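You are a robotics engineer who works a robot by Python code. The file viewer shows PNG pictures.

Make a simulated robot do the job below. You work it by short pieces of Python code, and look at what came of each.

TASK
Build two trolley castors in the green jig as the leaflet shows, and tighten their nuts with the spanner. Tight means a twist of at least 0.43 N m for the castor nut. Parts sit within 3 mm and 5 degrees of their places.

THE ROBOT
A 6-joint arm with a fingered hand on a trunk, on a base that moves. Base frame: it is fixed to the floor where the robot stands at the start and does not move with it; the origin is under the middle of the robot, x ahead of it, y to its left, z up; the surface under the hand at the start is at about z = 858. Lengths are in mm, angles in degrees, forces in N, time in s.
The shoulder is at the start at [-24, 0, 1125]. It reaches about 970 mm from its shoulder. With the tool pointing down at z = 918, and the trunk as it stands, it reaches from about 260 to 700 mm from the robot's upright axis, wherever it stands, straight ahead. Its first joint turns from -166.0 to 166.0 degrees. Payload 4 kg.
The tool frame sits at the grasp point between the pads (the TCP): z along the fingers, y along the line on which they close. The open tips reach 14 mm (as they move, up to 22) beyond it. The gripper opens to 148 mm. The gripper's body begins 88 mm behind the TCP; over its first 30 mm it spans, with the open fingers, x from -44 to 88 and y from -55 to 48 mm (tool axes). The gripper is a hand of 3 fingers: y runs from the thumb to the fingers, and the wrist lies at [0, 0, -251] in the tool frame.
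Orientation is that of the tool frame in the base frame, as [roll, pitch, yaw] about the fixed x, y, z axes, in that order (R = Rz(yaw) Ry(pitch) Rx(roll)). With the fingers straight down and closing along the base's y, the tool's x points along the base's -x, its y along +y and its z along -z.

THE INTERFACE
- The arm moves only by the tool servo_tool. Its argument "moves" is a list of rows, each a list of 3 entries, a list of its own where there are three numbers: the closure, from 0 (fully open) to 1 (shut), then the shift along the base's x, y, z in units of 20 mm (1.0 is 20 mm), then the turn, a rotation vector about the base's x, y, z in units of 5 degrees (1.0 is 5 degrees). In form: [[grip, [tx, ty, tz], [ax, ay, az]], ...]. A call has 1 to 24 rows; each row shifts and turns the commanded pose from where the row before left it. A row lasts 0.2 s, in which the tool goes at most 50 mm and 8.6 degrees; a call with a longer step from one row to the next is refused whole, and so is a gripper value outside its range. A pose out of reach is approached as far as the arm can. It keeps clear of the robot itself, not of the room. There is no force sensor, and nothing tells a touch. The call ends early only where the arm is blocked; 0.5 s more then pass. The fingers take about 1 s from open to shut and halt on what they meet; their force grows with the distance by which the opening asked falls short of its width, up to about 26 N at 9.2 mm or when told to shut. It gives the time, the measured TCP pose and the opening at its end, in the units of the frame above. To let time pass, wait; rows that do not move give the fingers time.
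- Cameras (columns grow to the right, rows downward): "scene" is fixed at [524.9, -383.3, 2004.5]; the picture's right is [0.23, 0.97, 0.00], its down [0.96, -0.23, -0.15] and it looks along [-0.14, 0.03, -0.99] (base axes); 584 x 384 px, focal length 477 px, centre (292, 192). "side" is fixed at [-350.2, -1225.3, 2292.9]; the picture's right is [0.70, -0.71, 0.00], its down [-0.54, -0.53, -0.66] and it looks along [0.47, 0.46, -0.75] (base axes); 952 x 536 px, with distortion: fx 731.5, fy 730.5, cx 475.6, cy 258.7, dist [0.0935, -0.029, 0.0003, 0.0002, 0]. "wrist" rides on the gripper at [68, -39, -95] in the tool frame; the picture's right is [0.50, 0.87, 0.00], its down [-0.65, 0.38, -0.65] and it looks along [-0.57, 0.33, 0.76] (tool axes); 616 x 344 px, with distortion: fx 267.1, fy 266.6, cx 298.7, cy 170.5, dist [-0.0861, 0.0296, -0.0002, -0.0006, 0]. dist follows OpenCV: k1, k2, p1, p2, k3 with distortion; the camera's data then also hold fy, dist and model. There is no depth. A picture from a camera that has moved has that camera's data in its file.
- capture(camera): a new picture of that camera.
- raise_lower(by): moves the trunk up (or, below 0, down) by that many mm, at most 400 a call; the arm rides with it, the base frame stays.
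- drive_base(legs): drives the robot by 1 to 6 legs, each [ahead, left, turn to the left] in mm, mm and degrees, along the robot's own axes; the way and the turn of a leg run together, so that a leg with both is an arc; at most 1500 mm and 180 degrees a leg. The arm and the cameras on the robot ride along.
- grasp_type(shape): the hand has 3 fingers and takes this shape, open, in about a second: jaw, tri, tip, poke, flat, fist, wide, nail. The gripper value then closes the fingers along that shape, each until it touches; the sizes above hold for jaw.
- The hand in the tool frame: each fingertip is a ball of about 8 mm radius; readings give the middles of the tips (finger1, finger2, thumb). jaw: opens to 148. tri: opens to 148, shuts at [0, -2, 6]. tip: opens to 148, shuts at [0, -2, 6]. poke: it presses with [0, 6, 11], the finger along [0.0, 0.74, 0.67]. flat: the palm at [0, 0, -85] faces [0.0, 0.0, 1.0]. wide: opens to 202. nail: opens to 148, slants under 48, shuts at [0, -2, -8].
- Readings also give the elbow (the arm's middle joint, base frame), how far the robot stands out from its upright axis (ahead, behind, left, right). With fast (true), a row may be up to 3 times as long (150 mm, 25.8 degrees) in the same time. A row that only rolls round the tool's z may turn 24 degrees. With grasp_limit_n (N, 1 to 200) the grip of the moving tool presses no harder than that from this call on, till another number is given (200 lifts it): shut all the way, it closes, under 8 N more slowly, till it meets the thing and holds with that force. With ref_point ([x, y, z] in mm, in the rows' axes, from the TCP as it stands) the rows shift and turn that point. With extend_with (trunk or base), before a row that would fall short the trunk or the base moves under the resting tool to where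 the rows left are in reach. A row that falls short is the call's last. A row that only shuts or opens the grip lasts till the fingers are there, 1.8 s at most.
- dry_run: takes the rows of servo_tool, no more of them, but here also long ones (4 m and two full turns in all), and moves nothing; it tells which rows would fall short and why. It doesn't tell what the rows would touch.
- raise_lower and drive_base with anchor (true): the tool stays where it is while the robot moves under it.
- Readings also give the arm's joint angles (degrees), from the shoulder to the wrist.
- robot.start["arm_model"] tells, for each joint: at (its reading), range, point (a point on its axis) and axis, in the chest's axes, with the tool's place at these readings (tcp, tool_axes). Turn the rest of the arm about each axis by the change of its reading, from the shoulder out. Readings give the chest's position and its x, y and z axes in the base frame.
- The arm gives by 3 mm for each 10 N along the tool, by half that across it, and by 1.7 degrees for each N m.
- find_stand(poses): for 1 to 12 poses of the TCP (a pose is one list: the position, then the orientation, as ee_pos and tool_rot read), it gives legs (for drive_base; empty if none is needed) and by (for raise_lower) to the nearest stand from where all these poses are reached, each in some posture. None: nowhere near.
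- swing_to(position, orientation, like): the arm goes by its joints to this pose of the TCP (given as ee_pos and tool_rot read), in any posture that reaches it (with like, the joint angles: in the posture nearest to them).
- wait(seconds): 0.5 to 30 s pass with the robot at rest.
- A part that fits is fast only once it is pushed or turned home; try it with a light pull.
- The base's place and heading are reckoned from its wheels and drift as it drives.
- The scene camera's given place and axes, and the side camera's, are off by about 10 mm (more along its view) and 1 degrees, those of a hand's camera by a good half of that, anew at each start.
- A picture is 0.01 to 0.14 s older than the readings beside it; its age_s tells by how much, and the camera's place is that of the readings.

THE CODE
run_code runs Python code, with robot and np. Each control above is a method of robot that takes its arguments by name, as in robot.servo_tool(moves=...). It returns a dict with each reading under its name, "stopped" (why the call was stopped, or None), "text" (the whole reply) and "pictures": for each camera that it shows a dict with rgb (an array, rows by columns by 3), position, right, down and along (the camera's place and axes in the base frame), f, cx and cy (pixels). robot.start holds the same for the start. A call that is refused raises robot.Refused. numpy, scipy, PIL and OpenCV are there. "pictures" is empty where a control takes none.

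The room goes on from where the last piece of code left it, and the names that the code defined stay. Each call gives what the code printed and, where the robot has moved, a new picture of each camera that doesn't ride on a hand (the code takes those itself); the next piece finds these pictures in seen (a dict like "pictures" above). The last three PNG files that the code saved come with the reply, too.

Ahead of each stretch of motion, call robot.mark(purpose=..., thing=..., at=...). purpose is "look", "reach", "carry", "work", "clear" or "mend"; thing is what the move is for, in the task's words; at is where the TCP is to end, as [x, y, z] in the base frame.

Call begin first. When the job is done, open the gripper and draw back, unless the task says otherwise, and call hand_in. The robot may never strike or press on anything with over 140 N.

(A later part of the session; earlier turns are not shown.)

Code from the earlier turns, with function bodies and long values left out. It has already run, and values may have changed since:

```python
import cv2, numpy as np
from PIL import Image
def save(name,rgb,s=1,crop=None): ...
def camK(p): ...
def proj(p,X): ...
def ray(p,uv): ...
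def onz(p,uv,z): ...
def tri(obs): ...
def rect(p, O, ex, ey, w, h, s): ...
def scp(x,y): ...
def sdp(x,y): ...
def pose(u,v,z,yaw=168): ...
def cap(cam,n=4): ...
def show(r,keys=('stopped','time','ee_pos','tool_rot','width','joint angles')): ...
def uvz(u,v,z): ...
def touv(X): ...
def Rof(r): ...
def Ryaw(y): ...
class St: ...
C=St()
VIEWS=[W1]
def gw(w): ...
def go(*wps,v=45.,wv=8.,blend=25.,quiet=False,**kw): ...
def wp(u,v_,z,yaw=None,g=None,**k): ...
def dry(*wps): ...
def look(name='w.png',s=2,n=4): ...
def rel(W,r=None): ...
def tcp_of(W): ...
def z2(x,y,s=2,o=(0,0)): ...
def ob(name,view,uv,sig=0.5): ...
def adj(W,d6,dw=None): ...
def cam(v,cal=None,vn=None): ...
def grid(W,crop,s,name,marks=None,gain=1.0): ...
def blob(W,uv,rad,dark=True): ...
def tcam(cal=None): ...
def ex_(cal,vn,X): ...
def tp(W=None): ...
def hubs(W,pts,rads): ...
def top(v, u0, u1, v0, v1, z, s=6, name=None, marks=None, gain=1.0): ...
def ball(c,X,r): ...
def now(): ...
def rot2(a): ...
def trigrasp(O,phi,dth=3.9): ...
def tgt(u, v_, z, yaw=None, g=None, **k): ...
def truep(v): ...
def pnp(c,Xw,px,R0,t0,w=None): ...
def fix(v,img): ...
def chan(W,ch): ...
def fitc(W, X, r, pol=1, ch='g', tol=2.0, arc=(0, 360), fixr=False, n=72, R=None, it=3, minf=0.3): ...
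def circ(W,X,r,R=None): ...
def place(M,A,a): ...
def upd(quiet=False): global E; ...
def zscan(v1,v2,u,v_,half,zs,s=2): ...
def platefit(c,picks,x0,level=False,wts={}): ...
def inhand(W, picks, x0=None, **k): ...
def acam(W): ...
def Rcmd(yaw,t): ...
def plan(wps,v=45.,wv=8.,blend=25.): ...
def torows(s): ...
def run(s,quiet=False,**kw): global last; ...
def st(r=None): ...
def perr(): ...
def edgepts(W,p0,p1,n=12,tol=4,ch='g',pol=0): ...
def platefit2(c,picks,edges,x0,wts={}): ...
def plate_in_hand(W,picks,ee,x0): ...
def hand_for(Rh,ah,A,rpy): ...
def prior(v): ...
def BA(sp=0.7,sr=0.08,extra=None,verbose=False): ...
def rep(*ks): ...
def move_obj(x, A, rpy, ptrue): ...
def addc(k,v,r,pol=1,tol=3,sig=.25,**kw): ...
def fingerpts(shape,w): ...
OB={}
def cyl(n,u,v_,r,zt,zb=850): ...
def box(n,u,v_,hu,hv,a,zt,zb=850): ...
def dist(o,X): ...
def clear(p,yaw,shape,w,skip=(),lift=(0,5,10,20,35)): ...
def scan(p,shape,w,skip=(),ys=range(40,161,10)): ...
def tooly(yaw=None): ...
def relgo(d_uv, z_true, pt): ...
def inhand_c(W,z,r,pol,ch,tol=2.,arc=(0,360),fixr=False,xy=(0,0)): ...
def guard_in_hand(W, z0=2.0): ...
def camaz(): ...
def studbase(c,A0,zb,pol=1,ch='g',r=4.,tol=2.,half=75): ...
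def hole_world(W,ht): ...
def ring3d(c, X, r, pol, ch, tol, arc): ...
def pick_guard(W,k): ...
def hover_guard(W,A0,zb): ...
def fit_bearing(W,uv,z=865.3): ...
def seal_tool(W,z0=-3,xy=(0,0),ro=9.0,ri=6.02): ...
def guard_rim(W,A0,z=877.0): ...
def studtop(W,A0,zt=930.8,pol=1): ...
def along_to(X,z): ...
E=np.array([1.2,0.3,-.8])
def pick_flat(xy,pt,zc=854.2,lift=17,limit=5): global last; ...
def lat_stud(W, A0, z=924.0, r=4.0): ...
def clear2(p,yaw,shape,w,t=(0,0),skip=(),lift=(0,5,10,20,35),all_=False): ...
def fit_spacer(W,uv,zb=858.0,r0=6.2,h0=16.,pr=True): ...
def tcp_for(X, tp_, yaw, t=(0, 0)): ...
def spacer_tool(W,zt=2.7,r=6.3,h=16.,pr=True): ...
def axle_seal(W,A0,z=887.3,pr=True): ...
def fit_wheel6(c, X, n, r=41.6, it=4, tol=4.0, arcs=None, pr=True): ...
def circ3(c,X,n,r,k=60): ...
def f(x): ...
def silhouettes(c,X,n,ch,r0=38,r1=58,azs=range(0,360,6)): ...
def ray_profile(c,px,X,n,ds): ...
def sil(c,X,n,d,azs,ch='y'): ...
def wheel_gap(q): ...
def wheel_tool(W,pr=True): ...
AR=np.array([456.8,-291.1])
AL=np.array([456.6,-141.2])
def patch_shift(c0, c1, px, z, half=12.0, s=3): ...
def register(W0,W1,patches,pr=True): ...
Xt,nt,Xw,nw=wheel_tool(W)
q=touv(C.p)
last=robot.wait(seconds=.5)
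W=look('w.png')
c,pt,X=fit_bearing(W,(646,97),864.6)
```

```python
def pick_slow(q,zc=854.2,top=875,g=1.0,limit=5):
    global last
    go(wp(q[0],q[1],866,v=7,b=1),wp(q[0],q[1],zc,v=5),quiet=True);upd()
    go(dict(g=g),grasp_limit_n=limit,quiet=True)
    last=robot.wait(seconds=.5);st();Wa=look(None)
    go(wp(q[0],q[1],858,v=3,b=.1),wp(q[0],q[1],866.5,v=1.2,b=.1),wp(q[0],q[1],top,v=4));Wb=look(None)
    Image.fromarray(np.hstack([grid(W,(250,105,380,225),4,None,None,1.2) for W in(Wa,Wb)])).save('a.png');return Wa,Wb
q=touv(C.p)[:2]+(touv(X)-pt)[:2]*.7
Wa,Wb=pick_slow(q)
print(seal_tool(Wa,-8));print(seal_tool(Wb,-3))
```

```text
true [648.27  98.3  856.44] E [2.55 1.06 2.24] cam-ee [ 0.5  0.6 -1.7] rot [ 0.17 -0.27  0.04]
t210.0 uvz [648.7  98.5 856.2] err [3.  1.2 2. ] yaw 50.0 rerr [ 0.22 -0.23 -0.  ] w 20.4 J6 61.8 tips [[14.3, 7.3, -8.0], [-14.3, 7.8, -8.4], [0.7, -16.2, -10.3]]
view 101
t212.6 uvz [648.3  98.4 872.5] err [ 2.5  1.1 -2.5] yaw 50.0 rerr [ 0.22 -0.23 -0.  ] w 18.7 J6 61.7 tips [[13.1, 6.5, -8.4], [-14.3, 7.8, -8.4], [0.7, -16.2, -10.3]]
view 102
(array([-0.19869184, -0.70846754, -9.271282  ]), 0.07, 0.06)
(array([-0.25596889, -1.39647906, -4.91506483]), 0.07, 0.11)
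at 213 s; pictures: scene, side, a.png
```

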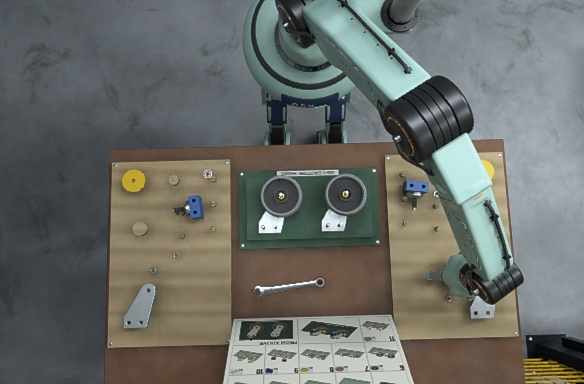

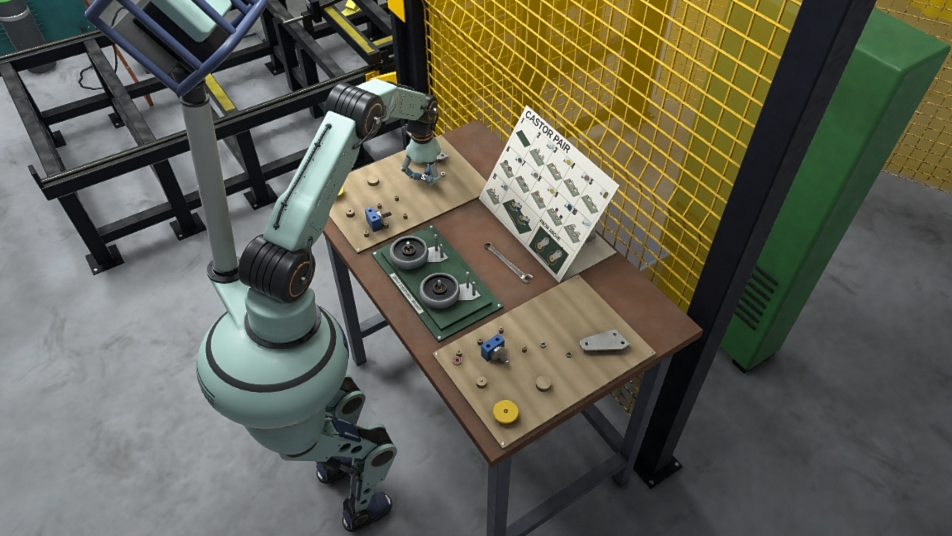

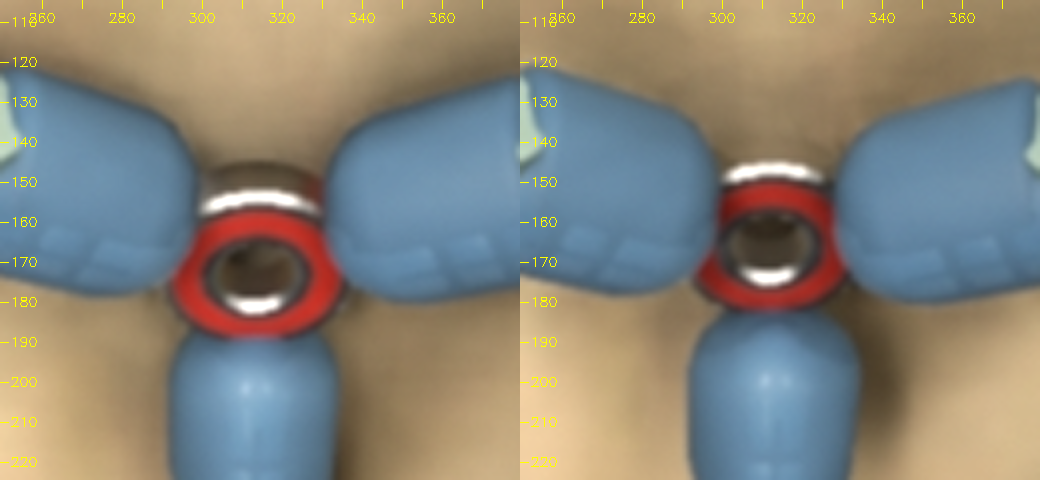

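```python
OB.pop('bL2',None)
robot.mark(purpose='carry',thing='bearing',at=list(uvz(*AL,908)))
go(wp(630,75,935,51,b=25),wp(480,-114,968,55,b=20),wp(AL[0]-.2,AL[1]+.3,952,55,v=20),v=40)
def axle_wheel(W,A0,pr=True):
    c,p_,R_=acam(W);f=fitc(c,uvz(*A0,908.3),41.6,1,'g',3,arc=(camaz()-55,camaz()+55),fixr=True,n=180)
    h=fitc(c,uvz(*A0,908.3),17.7,-1,'g',2,arc=(camaz()-100,camaz()+100),fixr=True,n=120)
    if pr:print('rim',touv(f[0]).round(2),np.round(f[2:],2),'hub',touv(h[0]).round(2),np.round(h[2:],2))
    return touv(f[0])[:2],touv(h[0])[:2]
W=look('w.png');upd()
S=seal_tool(W,-3);print(S,hole_world(W,along_to(S[0],-4.0)))
A1,A2=axle_wheel(W,AL);c,p_,R_=acam(W)
fit_wheel6(c,uvz(*AL,908.3),[0,0,1.],tol=3)
grid(W,(250,70,380,200),6,'a.png',[circ(c,uvz(*A1,930.7),3.1)[::3],circ(c,uvz(*A1,902.3),6.3)[::3],circ(c,uvz(*A1,908.3),17.7)[::2]],1.3);
```

```text
t215.0 uvz [ 457.7 -140.3  949.8] err [ 1.3  0.6 -2.2] yaw 55.0 rerr [ 0.05 -0.13 -0.1 ] w 16.9 J6 38.5 tips [[13.0, 6.2, -8.0], [-13.7, 7.2, -8.9], [0.7, -16.2, -10.3]]
view 103
true [ 458.31 -139.47  949.77] E [ 1.91  1.43 -2.23] cam-ee [ 1.3  1.7 -0.1] rot [ 0.06 -0.19 -0.09]
(array([-0.3920834 , -1.10459009, -3.77373977]), 0.09, 0.11) (array([ 457.0920852 , -139.2091114 ,  953.77023987]), array([ 458.31148829, -139.47002143,  949.77400758]))
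rim [ 457.08 -139.57  908.3 ] [4.0e-02 5.5e+01] hub [ 457.01 -138.99  908.3 ] [5.0e-02 6.1e+01]
centre [ 457.14 -139.77  908.08] normal [-0.003  0.022  1.   ] tilt 1.2 res 0.05 71
at 215 s; pictures: scene, side, w.png, a.png
```

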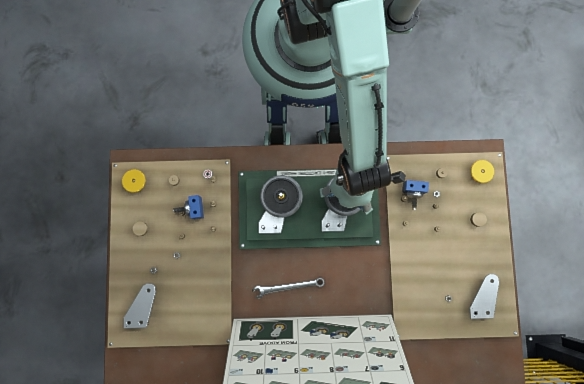

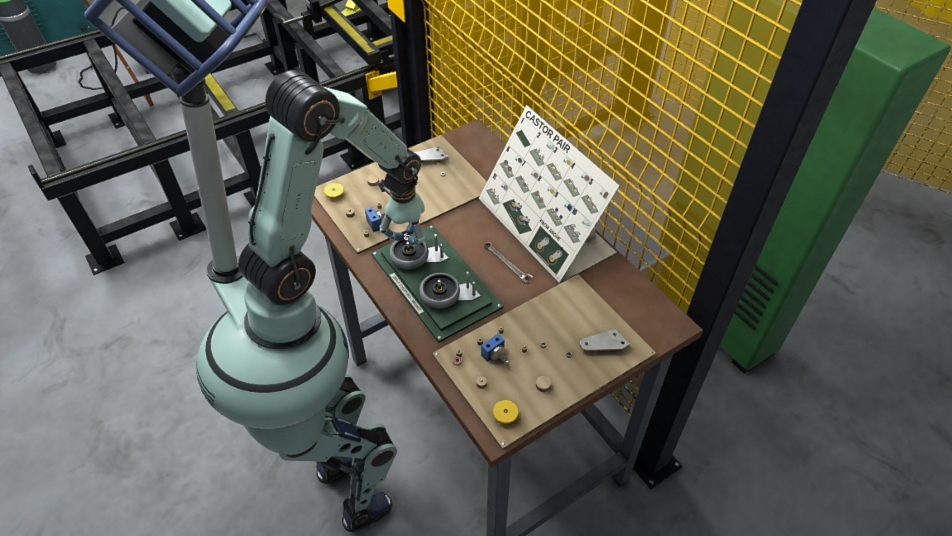

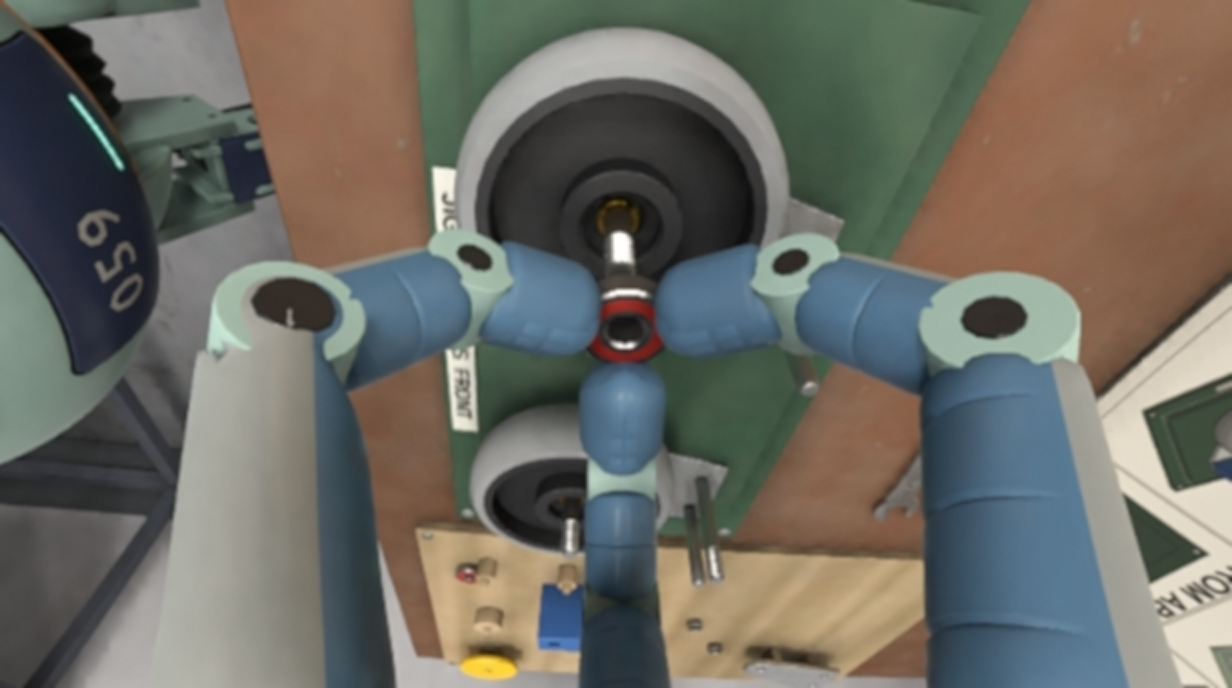

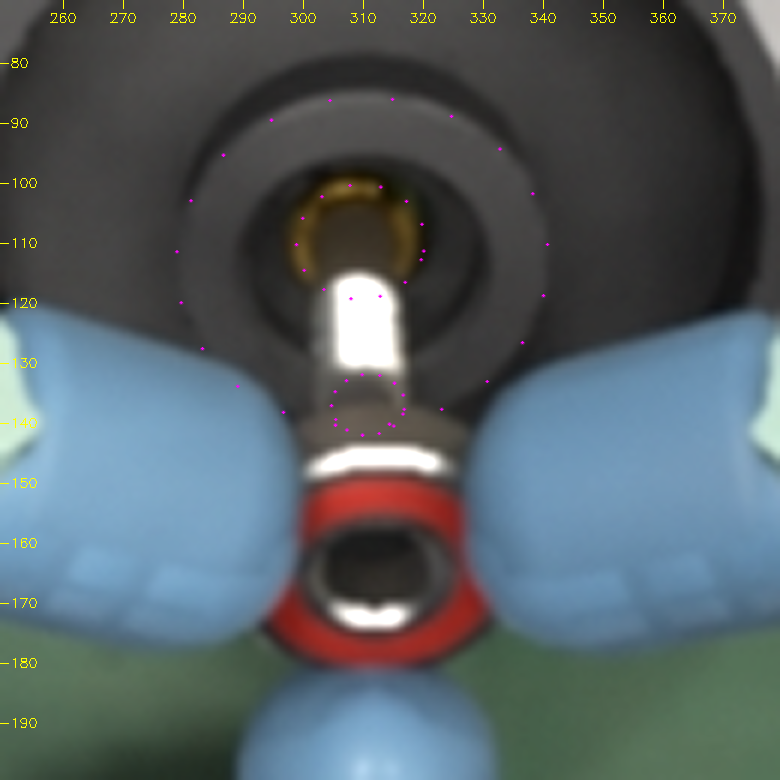

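```python
def bearing_check(A0):
    W=look(None);upd(True);S=seal_tool(W,-3.5);h,pt=hole_world(W,along_to(S[0],(S[0][2]-4)/2));A1,A2=axle_wheel(W,A0,False)
    l,s=lat_stud(W,A1,921.5);A=A1+s*(l[1]+.55)*.5
    d=A-h[:2];print('bearing',S,'wheel',A1.round(2),'lat',l,'d',d.round(2),'z',pt[2].round(1));return W,d
W0_=VIEWS[-1];print(lat_stud(VIEWS[103],A1,921.5)[0],lat_stud(VIEWS[61],np.array([456.7,-141.1]),921.5)[0])
q=touv(C.p)
go(wp(q[0],q[1],939,v=6),quiet=True);W,d=bearing_check(AL)
c,p_,R_=acam(W);A1,A2=axle_wheel(W,AL)
grid(W,(250,80,380,200),6,'a.png',[circ(c,uvz(*A1,930.7),3.1)[::3],circ(c,uvz(*A1,921),4)[::3],circ(c,uvz(*A1,902.3),6.3)[::3]],1.3);
```

```text
[-0.01  0.03 -0.26] [-0.25  1.51 -0.34]
view 104
bearing (array([-0.18085771, -1.2585653 , -4.1155586 ]), 0.1, 0.08) wheel [ 456.93 -140.11] lat [ 0.24  0.49 -0.16] d [-0.44 -0.54] z 938.2
rim [ 456.93 -140.11  908.3 ] [5.0e-02 5.5e+01] hub [ 456.97 -139.62  908.3 ] [6.0e-02 6.2e+01]
at 216 s; pictures: scene, side, a.png
```

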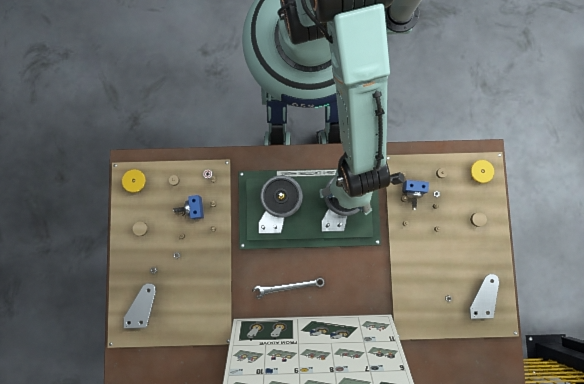

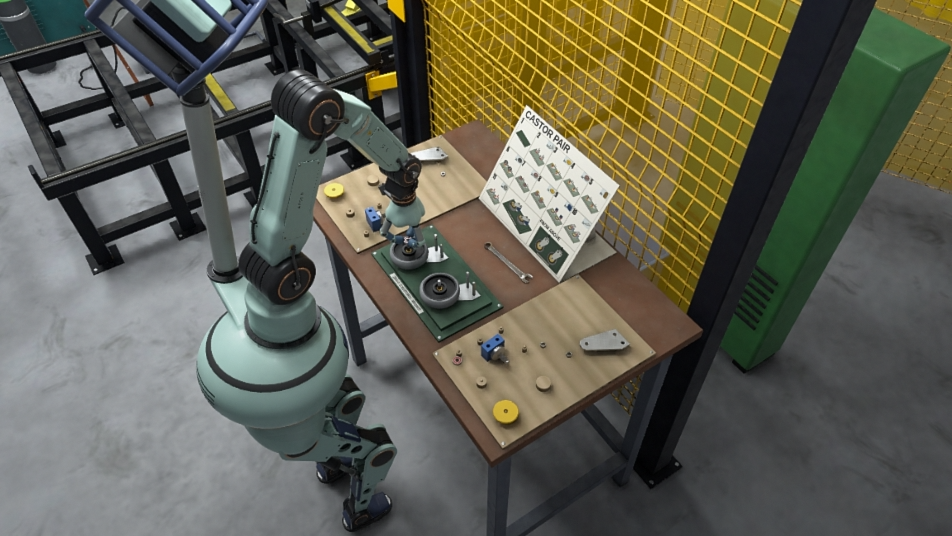

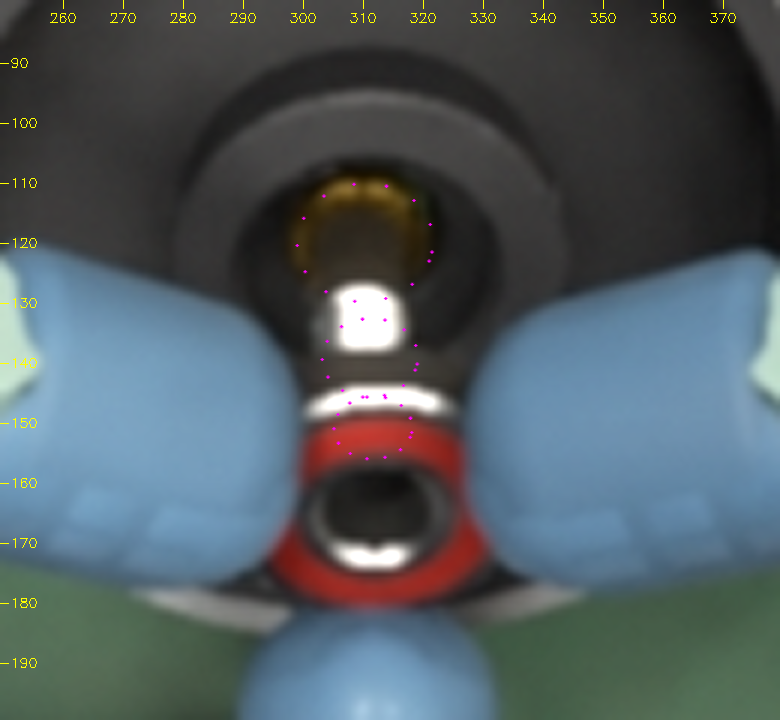

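```python
q=touv(C.p)+[-.3,-.2,0]
go(wp(q[0],q[1],925,v=3),quiet=True);Wa=look(None);upd();S=seal_tool(Wa,-3.5);print(S)
ok=abs(S[0][2]+4.2)<1.3 and abs(E[2])<2.5
Wb=Wa
if ok:
    go(wp(q[0],q[1],914,v=6,b=1),wp(q[0],q[1],907.5,v=3));Wb=look(None);upd();print(seal_tool(Wb,-3.5))
Image.fromarray(np.hstack([grid(W,(260,110,370,230),6,None,None,1.3) for W in(Wa,Wb)])).save('a.png')
```

```text
view 105
true [ 458.17 -140.29  923.7 ] E [ 2.07  0.81 -1.3 ] cam-ee [ 0.2  0.1 -0.2] rot [ 0.01 -0.16 -0.19]
(array([-0.27049494, -1.33790015, -4.04397699]), 0.07, 0.13)
t218.3 uvz [ 456.6 -140.4  908. ] err [0.5 0.7 0.5] yaw 55.0 rerr [-0.13 -0.05 -0.1 ] w 17.8 J6 39.6 tips [[13.8, 5.8, -8.9], [-13.7, 7.2, -8.9], [0.7, -16.2, -10.3]]
view 106
true [ 457.21 -140.1   907.91] E [1.11 1.   0.41] cam-ee [ 1.3  0.5 -0.2] rot [-0.09 -0.05 -0.18]
(array([-0.73011779, -0.93078397, -3.76216866]), 0.12, 0.13)
at 218 s; pictures: scene, side, a.png
```

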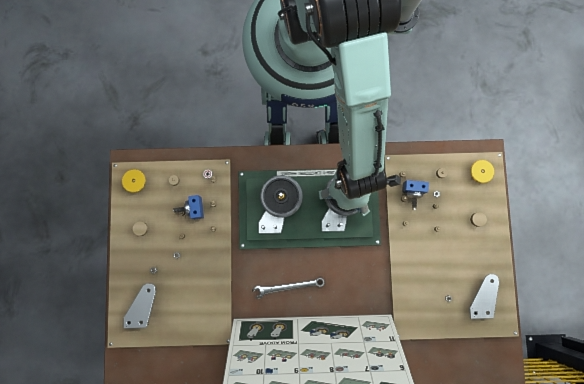

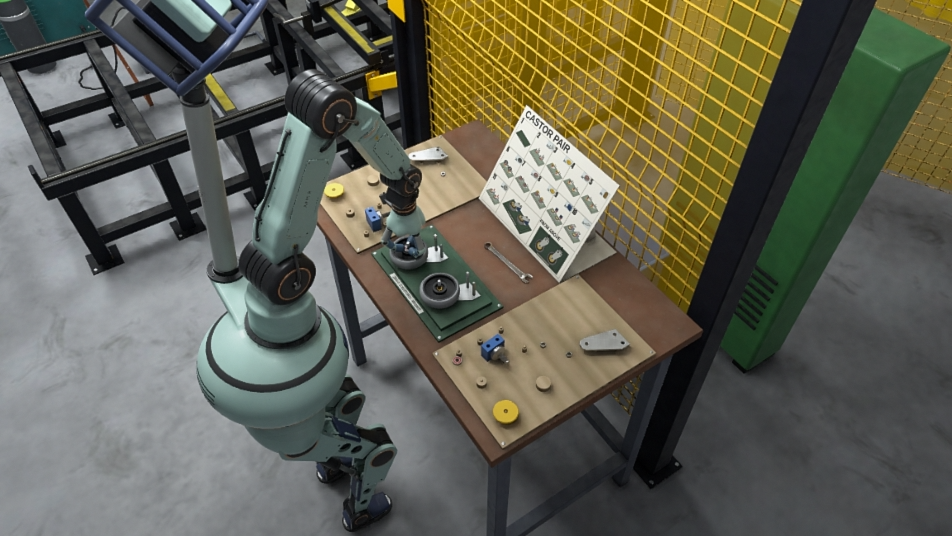

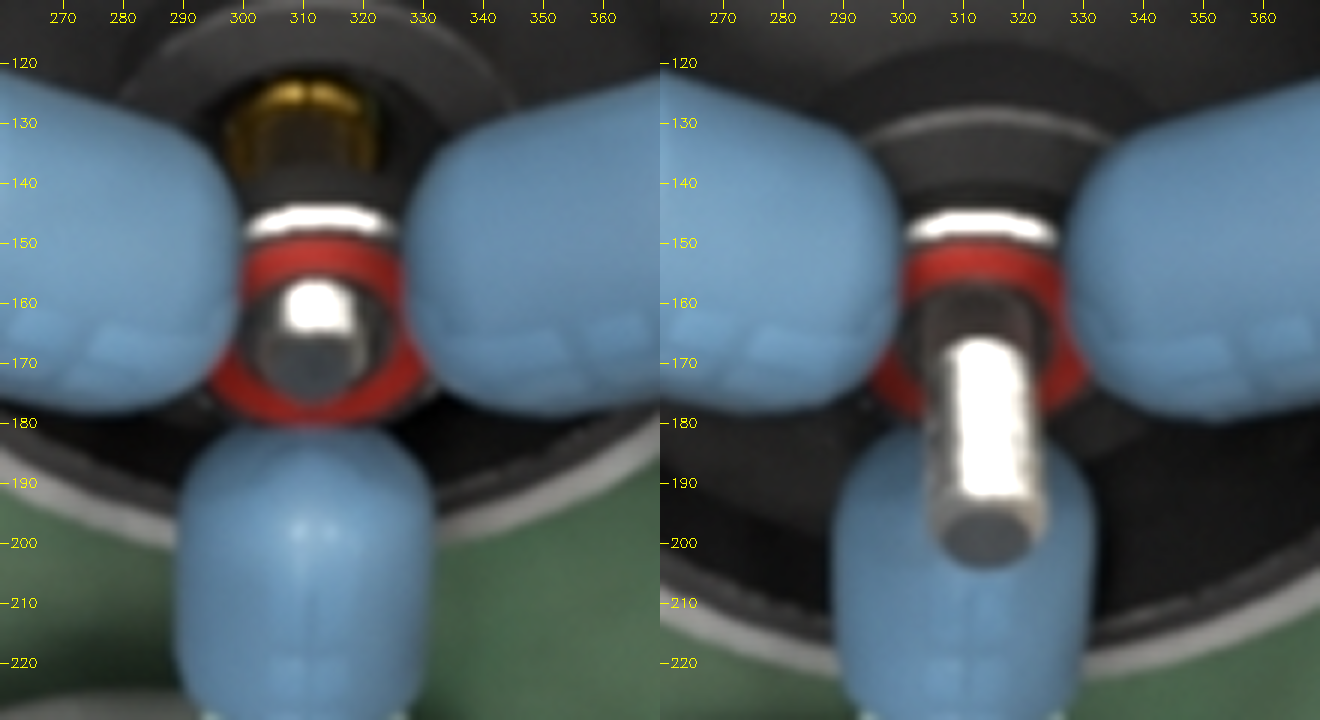

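```python
robot.mark(purpose='clear',thing='bearing',at=list(uvz(*AL,945)))
go(dict(g=gw(28)),grasp_limit_n=200);W=look(None);upd()
S=seal_tool(W,-1);print(S,hole_world(W,S[0]))
c,p_,R_=acam(W);X,n=fit_wheel6(c,uvz(457,-140,908.3),[0,0,1.],tol=3)
grid(W,(250,100,380,220),7,'a.png',[circ(c,X+[0,0,1],9)[::2]],1.4);
```

```text
t219.6 uvz [ 456.6 -140.2  907.7] err [0.5 0.9 0.2] yaw 55.0 rerr [-0.04 -0.09 -0.1 ] w 27.8 J6 39.6 tips [[17.8, 9.4, -8.7], [-18.7, 9.5, -9.2], [-0.3, -21.7, -9.2]]
view 107
true [ 457.28 -139.89  907.61] E [1.18 1.21 0.11] cam-ee [ 1.3  0.5 -0.2] rot [-0.08 -0.09 -0.14]
(array([-0.51144849, -0.92525674, -3.11341407]), 0.06, 0.06) (array([ 456.2196058 , -139.98289023,  910.72500693]), array([ 457.27649663, -139.88538649,  907.61301375]))
centre [ 456.45 -140.23  908.83] normal [-0.003  0.001  1.   ] tilt 0.2 res 0.04 87
at 220 s; pictures: scene, side, a.png
```

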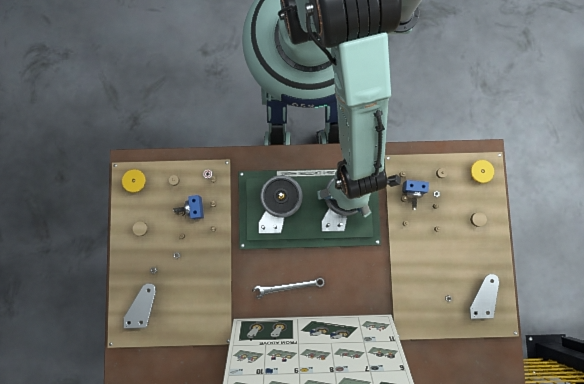

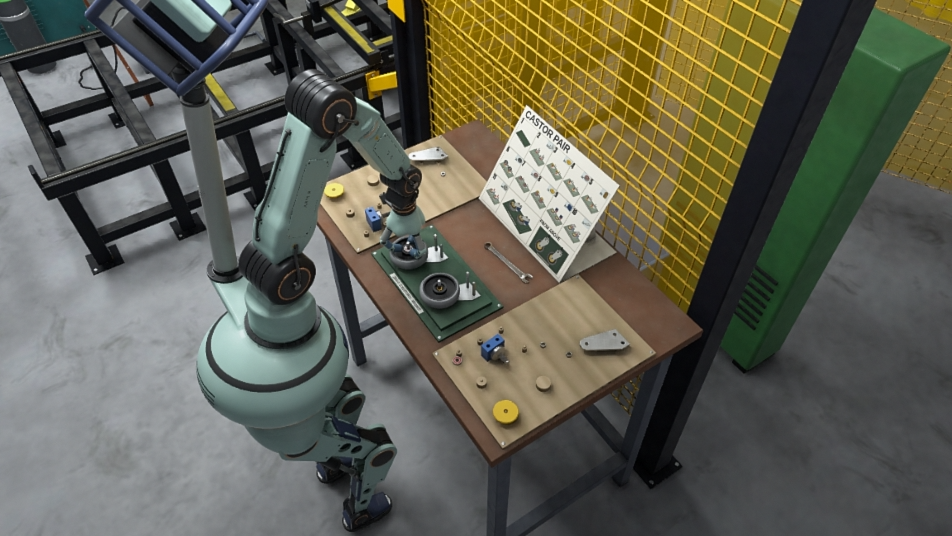

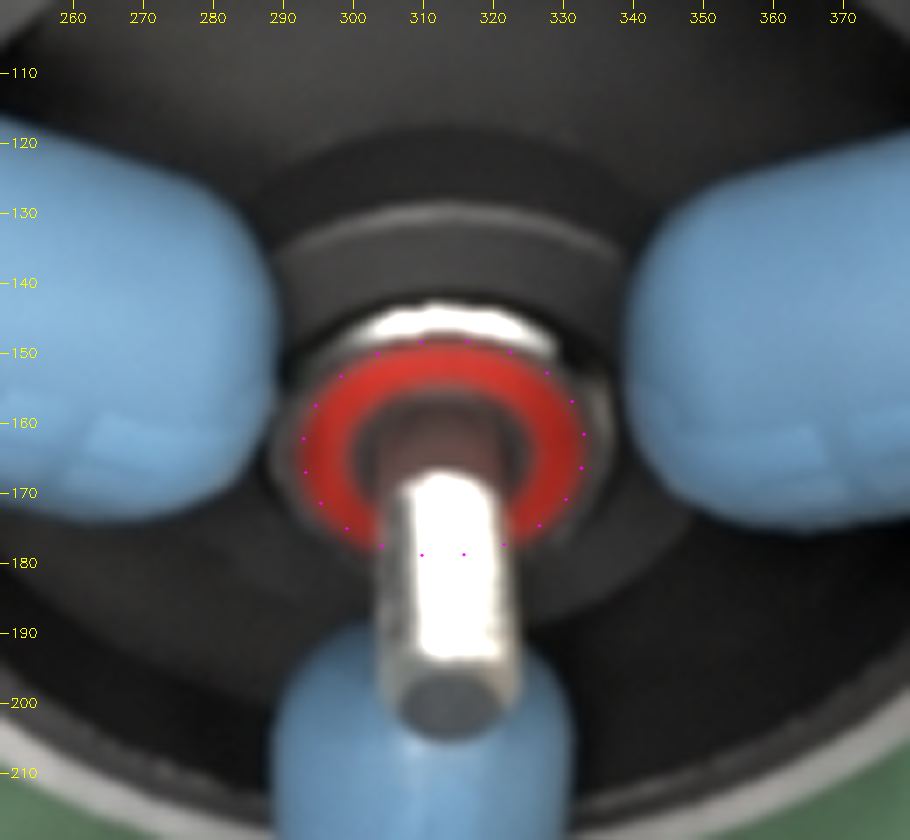

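```python
P=uvz(399,-462,865);o=[]
for i,W_ in enumerate(VIEWS):
    if 'r' not in W_: continue
    c=cam(i);K=camK(c);d=np.linalg.norm(K[3]-P);q=proj(c,P)
    if d<300 and 20<q[0]<596 and 20<q[1]<324 and (P-K[3])@np.array(W_['along'])>0.4*d:o.append((i,int(d),q.round().astype(int).tolist()))
print(o)
tiles=[]
for i in (37,38,91,92,81,52):
    a=top(i,375,465,-520,-430,865.3,5,None,[(393,-470,11),(406,-454,6.8)],1.2);cv2.putText(a,str(i),(200,440),0,.8,(255,0,0),2);tiles.append(a)
Image.fromarray(np.vstack([np.hstack(tiles[:3]),np.hstack(tiles[3:])])).save('a.png')
```

```text
[(25, 272, [21, 40]), (39, 297, [193, 210]), (40, 289, [186, 224]), (51, 293, [231, 248]), (52, 276, [221, 285]), (80, 299, [218, 233]), (81, 283, [209, 261]), (91, 288, [212, 246]), (92, 276, [207, 266]), (93, 276, [206, 267])]
at 220 s; pictures: a.png
```

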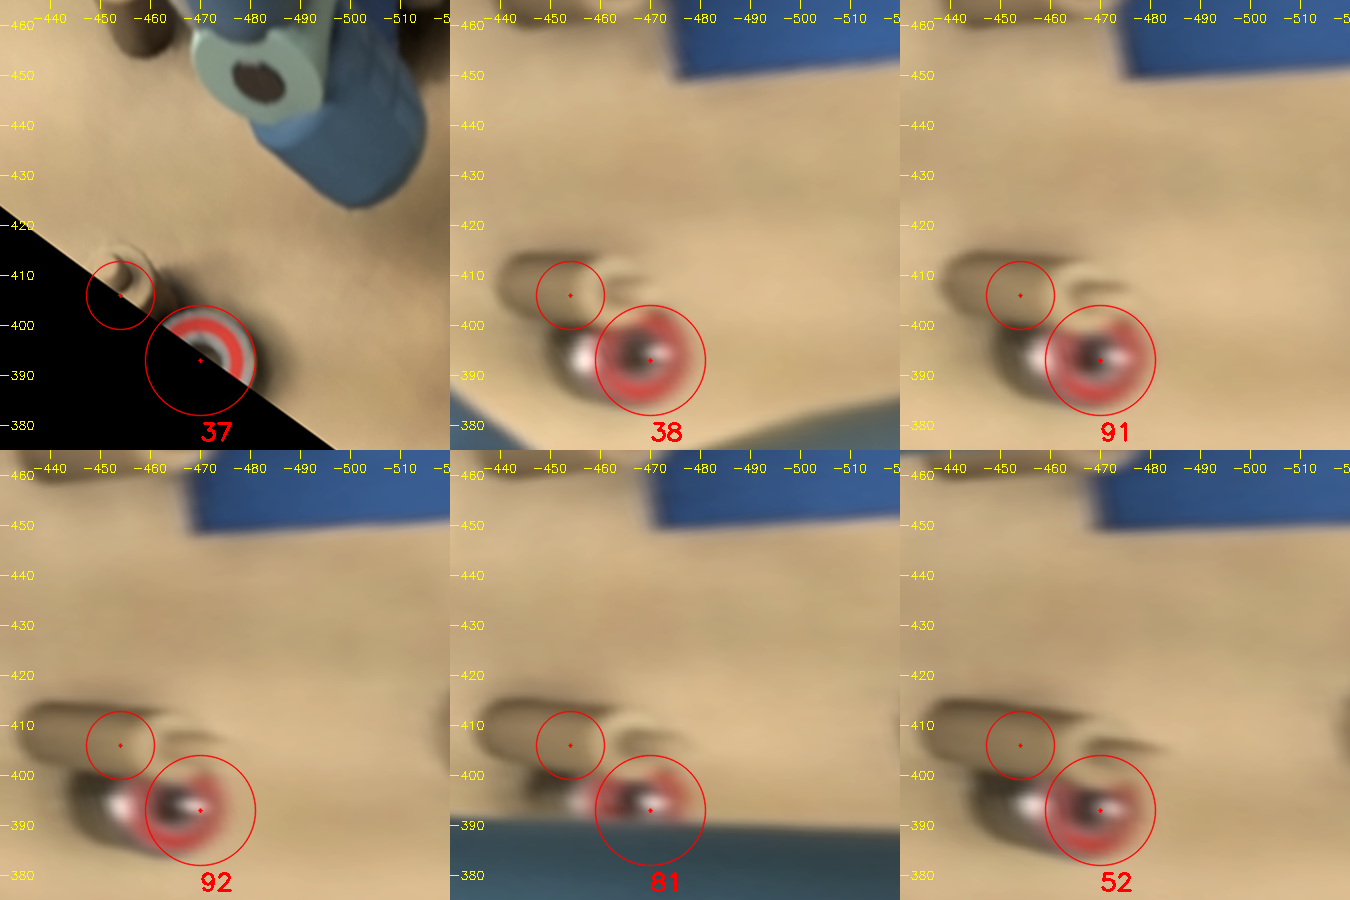

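```python
print({k:v for k,v in OB.items() if k in('peg5','pin5','bR2')})
OB['peg5']=('c',406.5,-454.5,6.8,850,873);OB['pin5']=('c',406.5,-454.5,2.5,850,878.5)
for w in (20,28):
    for y in range(4,41,4): print(w,y,clear2((393,-470,857),y,'nail',w,skip=('bR2',),all_=True)[:3])
```

```text
{'bR2': ('c', 393, -470, 11, 850, 865), 'peg5': ('c', 406, -454, 7, 850, 873), 'pin5': ('c', 406, -454, 3, 850, 879)}
20 4 [(-11.2, 'blR'), (2.2, 'peg5'), (6.5, 'pin5')]
20 8 [(-7.1, 'blR'), (2.9, 'peg5'), (7.2, 'pin5')]
20 12 [(-3.0, 'blR'), (1.7, 'peg5'), (6.0, 'pin5')]
20 16 [(0.5, 'peg5'), (1.3, 'blR'), (4.8, 'pin5')]
20 20 [(-0.7, 'peg5'), (3.6, 'pin5'), (5.5, 'blR')]
20 24 [(-1.9, 'peg5'), (2.4, 'pin5'), (9.8, 'blR')]
20 28 [(-3.1, 'peg5'), (1.2, 'pin5'), (11.0, 'pin6')]
20 32 [(-4.4, 'peg5'), (-0.1, 'pin5'), (10.9, 'pin6')]
20 36 [(-5.6, 'peg5'), (-1.3, 'pin5'), (11.6, 'pin6')]
20 40 [(-6.9, 'peg5'), (-2.6, 'pin5'), (13.1, 'pin6')]
28 4 [(-12.3, 'blR'), (4.0, 'peg5'), (8.3, 'pin5')]
28 8 [(-8.0, 'blR'), (4.8, 'peg5'), (9.1, 'pin5')]
28 12 [(-3.6, 'blR'), (3.5, 'peg5'), (7.8, 'pin5')]
28 16 [(0.8, 'blR'), (2.1, 'peg5'), (6.4, 'pin5')]
28 20 [(0.8, 'peg5'), (5.1, 'pin5'), (5.3, 'blR')]
28 24 [(-0.6, 'peg5'), (3.7, 'pin5'), (9.8, 'blR')]
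28 28 [(-2.0, 'peg5'), (2.3, 'pin5'), (9.2, 'pin6')]
28 32 [(-3.4, 'peg5'), (0.9, 'pin5'), (9.1, 'pin6')]
28 36 [(-4.8, 'peg5'), (-0.5, 'pin5'), (9.8, 'pin6')]
28 40 [(-6.2, 'peg5'), (-1.9, 'pin5'), (11.4, 'pin6')]
at 220 s; pictures: none, as the robot has not moved
```

```python
q=touv(C.p)
robot.mark(purpose='reach',thing='bearing',at=list(uvz(393,-470,857)))
go(wp(q[0],q[1],950,55,v=22,b=12),wp(420,-330,962,35,b=40),wp(392,-470.5,930,16.5,b=18),wp(392,-470.5,884,16.5,v=12))
W=look('w.png');upd()
c,pt,X=fit_bearing(W,(393,-470),865.3);print(pt,touv(X))
top(c,375,475,-520,-425,873,8,'a.png',[(406.5,-454.5,6.8)],1.2);
```

```text
t222.7 uvz [ 393.4 -470.9  882. ] err [ 1.4 -0.4 -2. ] yaw 16.5 rerr [ 0.14 -0.04 -0.2 ] w 28.4 J6 6.4 tips [[19.5, 10.8, -7.6], [-19.3, 11.4, -7.5], [-0.3, -22.6, -8.3]]
view 108
true [ 393.93 -470.64  881.64] E [ 1.93 -0.14 -2.36] cam-ee [ 1.   0.6 -0.7] rot [ 0.21 -0.1  -0.07]
seal [ 393.06 -468.16  865.3 ] 7.5 outer [ 393.04 -468.1   865.3 ] [ 8.9   0.09 72.  ] inner [ 393.04 -468.19  865.3 ] [ 5.99  0.08 72.  ]
[ 393.9330827  -470.63944667  881.64042373] [ 393.04320251 -468.14637174  865.3       ]
at 223 s; pictures: scene, side, w.png, a.png
```

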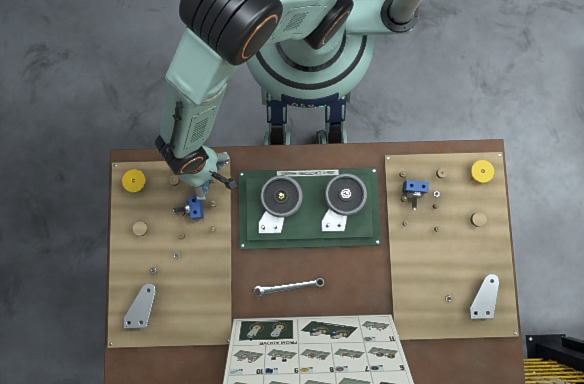

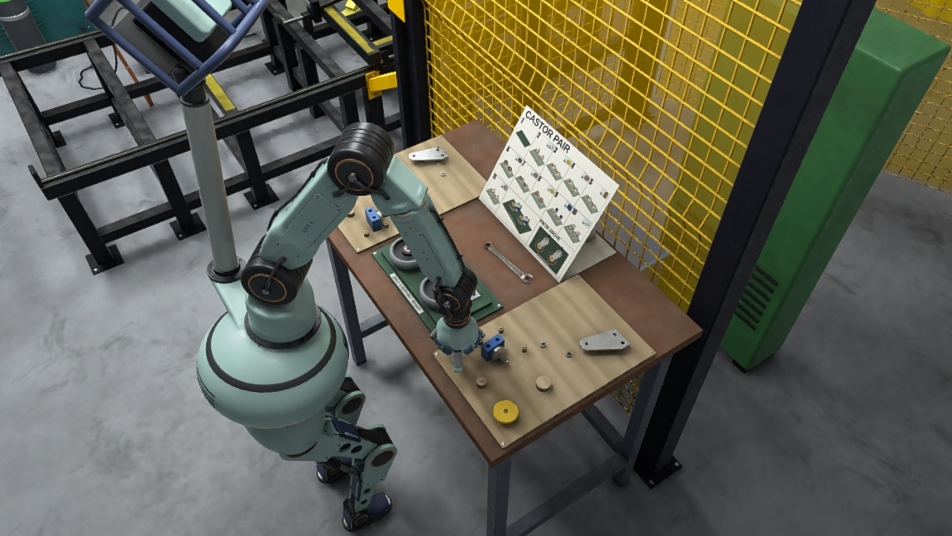

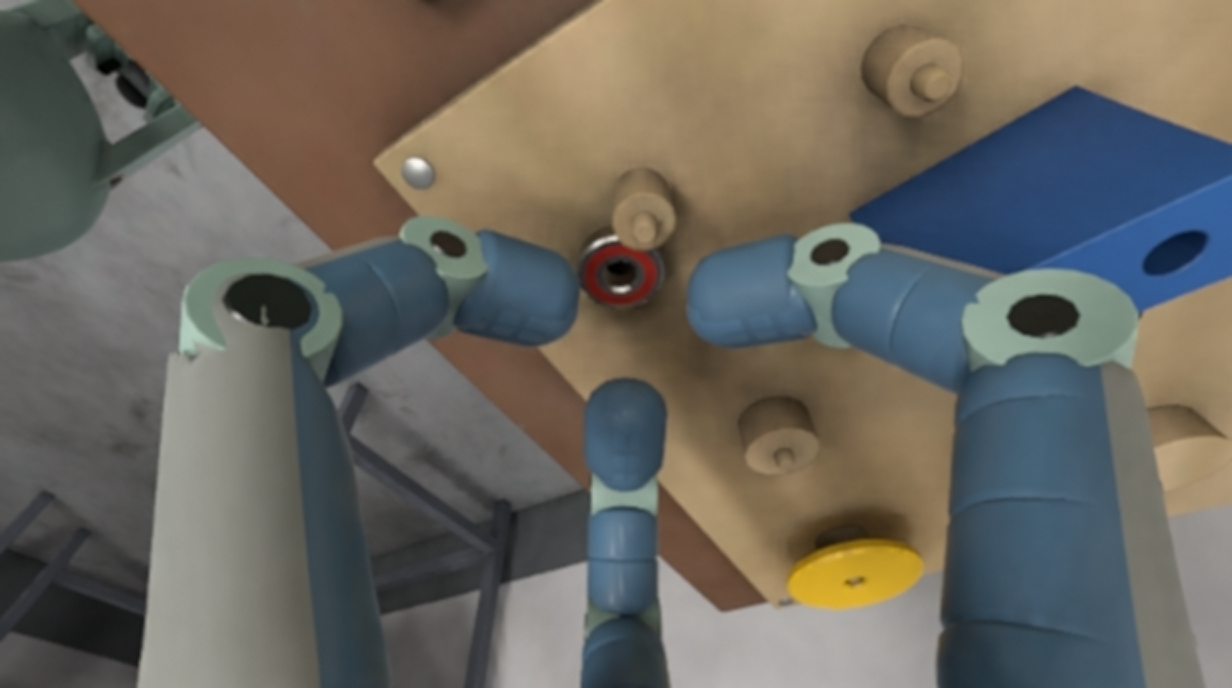

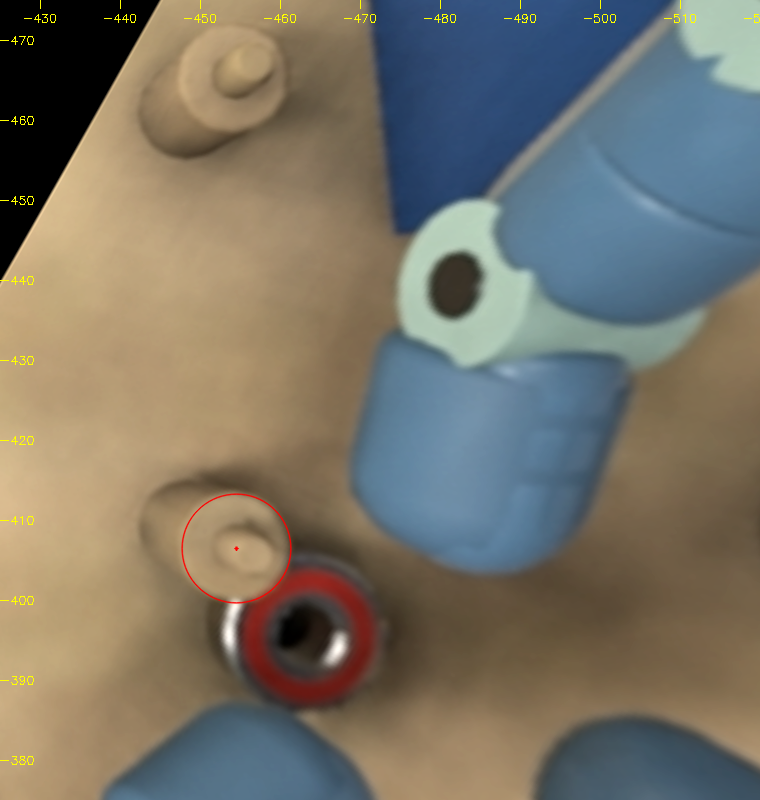

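```python
for nm,px,z in (('low near corner',(425.3,107.8),858.3),('low far corner',(539,43.5),858.3),('hole',(587.5,125.5),900.6),('top edge',(560,112),900.6),('top edge2',(600,91),900.6)):
    print(nm,touv(onz(c,np.array([px]),z)[0]).round(1))
grid(W,(280,80,350,165),10,'a.png',None,1.6)
B=touv(X)
for off in ((0,0),(-1,-.7),(-1.5,-.3)):
  for y in (12,14,16,18,20): print(off,y,clear2((B[0]+off[0],B[1]+off[1],857),y,'nail',28,skip=('bR2',),all_=True)[:2],clear2((B[0]+off[0],B[1]+off[1],857),y,'nail',19,skip=('bR2',),all_=True)[:2])
```

```text
low near corner [ 448.6 -485.8  858.3]
low far corner [ 499.6 -479.8  858.3]
hole [ 488.5 -490.6  900.6]
top edge [ 480.  -479.7  900.6]
top edge2 [ 490.2 -477.4  900.6]
(0, 0) 12 [(-1.8, 'blR'), (1.8, 'peg5')] [(-1.0, 'blR'), (-0.3, 'peg5')]
(0, 0) 14 [(0.4, 'blR'), (1.2, 'peg5')] [(-0.8, 'peg5'), (1.1, 'blR')]
(0, 0) 16 [(0.5, 'peg5'), (2.6, 'blR')] [(-1.4, 'peg5'), (2.9, 'pin5')]
(0, 0) 18 [(-0.1, 'peg5'), (4.2, 'pin5')] [(-2.0, 'peg5'), (2.3, 'pin5')]
(0, 0) 20 [(-0.8, 'peg5'), (3.5, 'pin5')] [(-2.6, 'peg5'), (1.7, 'pin5')]
(-1, -0.7) 12 [(-2.4, 'blR'), (2.0, 'peg5')] [(-1.6, 'blR'), (0.2, 'peg5')]
(-1, -0.7) 14 [(-0.2, 'blR'), (1.3, 'peg5')] [(-0.4, 'peg5'), (0.5, 'blR')]
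(-1, -0.7) 16 [(0.7, 'peg5'), (2.0, 'blR')] [(-1.0, 'peg5'), (2.6, 'blR')]
(-1, -0.7) 18 [(-0.0, 'peg5'), (4.3, 'blR')] [(-1.6, 'peg5'), (2.7, 'pin5')]
(-1, -0.7) 20 [(-0.7, 'peg5'), (3.6, 'pin5')] [(-2.2, 'peg5'), (2.1, 'pin5')]
(-1.5, -0.3) 12 [(-1.9, 'blR'), (1.4, 'peg5')] [(-1.2, 'blR'), (-0.3, 'peg5')]
(-1.5, -0.3) 14 [(0.3, 'blR'), (0.8, 'peg5')] [(-0.9, 'peg5'), (0.9, 'blR')]
(-1.5, -0.3) 16 [(0.1, 'peg5'), (2.5, 'blR')] [(-1.4, 'peg5'), (2.9, 'pin5')]
(-1.5, -0.3) 18 [(-0.6, 'peg5'), (3.7, 'pin5')] [(-2.0, 'peg5'), (2.3, 'pin5')]
(-1.5, -0.3) 20 [(-1.3, 'peg5'), (3.0, 'pin5')] [(-2.7, 'peg5'), (1.6, 'pin5')]
at 223 s; pictures: a.png
```

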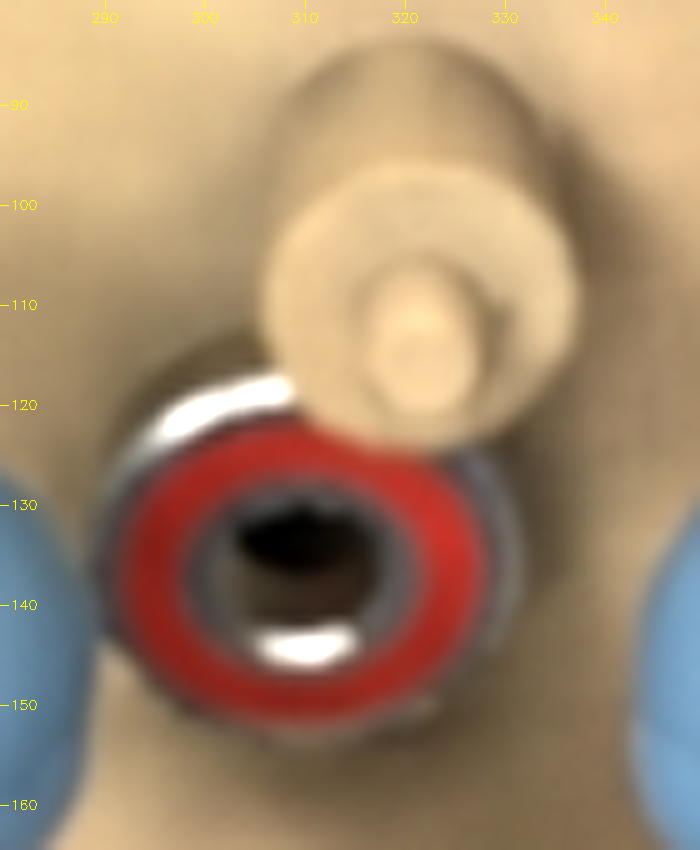

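```python
q=touv(C.p)[:2]+[-.7,1.0]
go(wp(q[0],q[1],869,15,v=5),quiet=True);W=look(None);upd();c,pt,X=fit_bearing(W,(393,-468.5),864.8)
d=touv(X)[:2]+[-.3,-.4]-pt[:2];print('d',d)
q=q+d*.6
go(wp(q[0],q[1],854.4,15,v=4),quiet=True);W1=look(None);upd();print(seal_tool(W1,-8))
go(dict(g=1.),grasp_limit_n=5,quiet=True)
last=robot.wait(seconds=.5);st();Wa=look(None)
robot.mark(purpose='carry',thing='bearing',at=list(uvz(*AR,908)))
go(wp(q[0],q[1],858,v=3,b=.1),wp(q[0],q[1],866.5,v=1.2,b=.1),wp(q[0]-1,q[1]-1,882,v=4));Wb=look(None)
Image.fromarray(np.hstack([grid(W,(260,105,370,225),4,None,None,1.3) for W in(W1,Wa,Wb)])).save('a.png');print(seal_tool(Wb,-3))
```

```text
view 109
true [ 392.29 -468.23  868.07] E [ 0.99  1.27 -0.93] cam-ee [ 0.9  1.  -1.1] rot [ 0.24 -0.12  0.22]
seal [ 392.69 -468.13  864.8 ] 7.53 outer [ 392.67 -468.1   864.8 ] [ 8.94  0.1  72.  ] inner [ 392.72 -468.14  864.8 ] [5.99e+00 7.00e-02 7.20e+01]
d [ 0.10525131 -0.29205568]
view 110
true [ 392.37 -470.04  856.79] E [ 1.01 -0.36  2.39] cam-ee [-0.   1.4 -1.4] rot [ 0.08 -0.18  0.2 ]
(array([ 0.13482798, -0.18057404, -8.47013755]), 0.08, 0.1)
t226.3 uvz [ 392.  -468.3  856.4] err [0.6 1.4 2. ] yaw 15.0 rerr [0.  0.  0.2] w 20.8 J6 5.3 tips [[13.8, 8.3, -8.7], [-15.1, 9.3, -10.0], [-0.3, -16.7, -8.4]]
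view 111
t229.4 uvz [ 389.6 -469.9  880.8] err [-0.8  0.8 -1.2] yaw 15.0 rerr [0.09 0.05 0.1 ] w 17.0 J6 7.1 tips [[14.0, 7.6, -8.0], [-13.7, 6.2, -8.5], [0.5, -16.0, -7.9]]
view 112
(array([-3.50344237,  1.80548853,  0.26194964]), 0.26, 0.28)
at 229 s; pictures: scene, side, a.png
```

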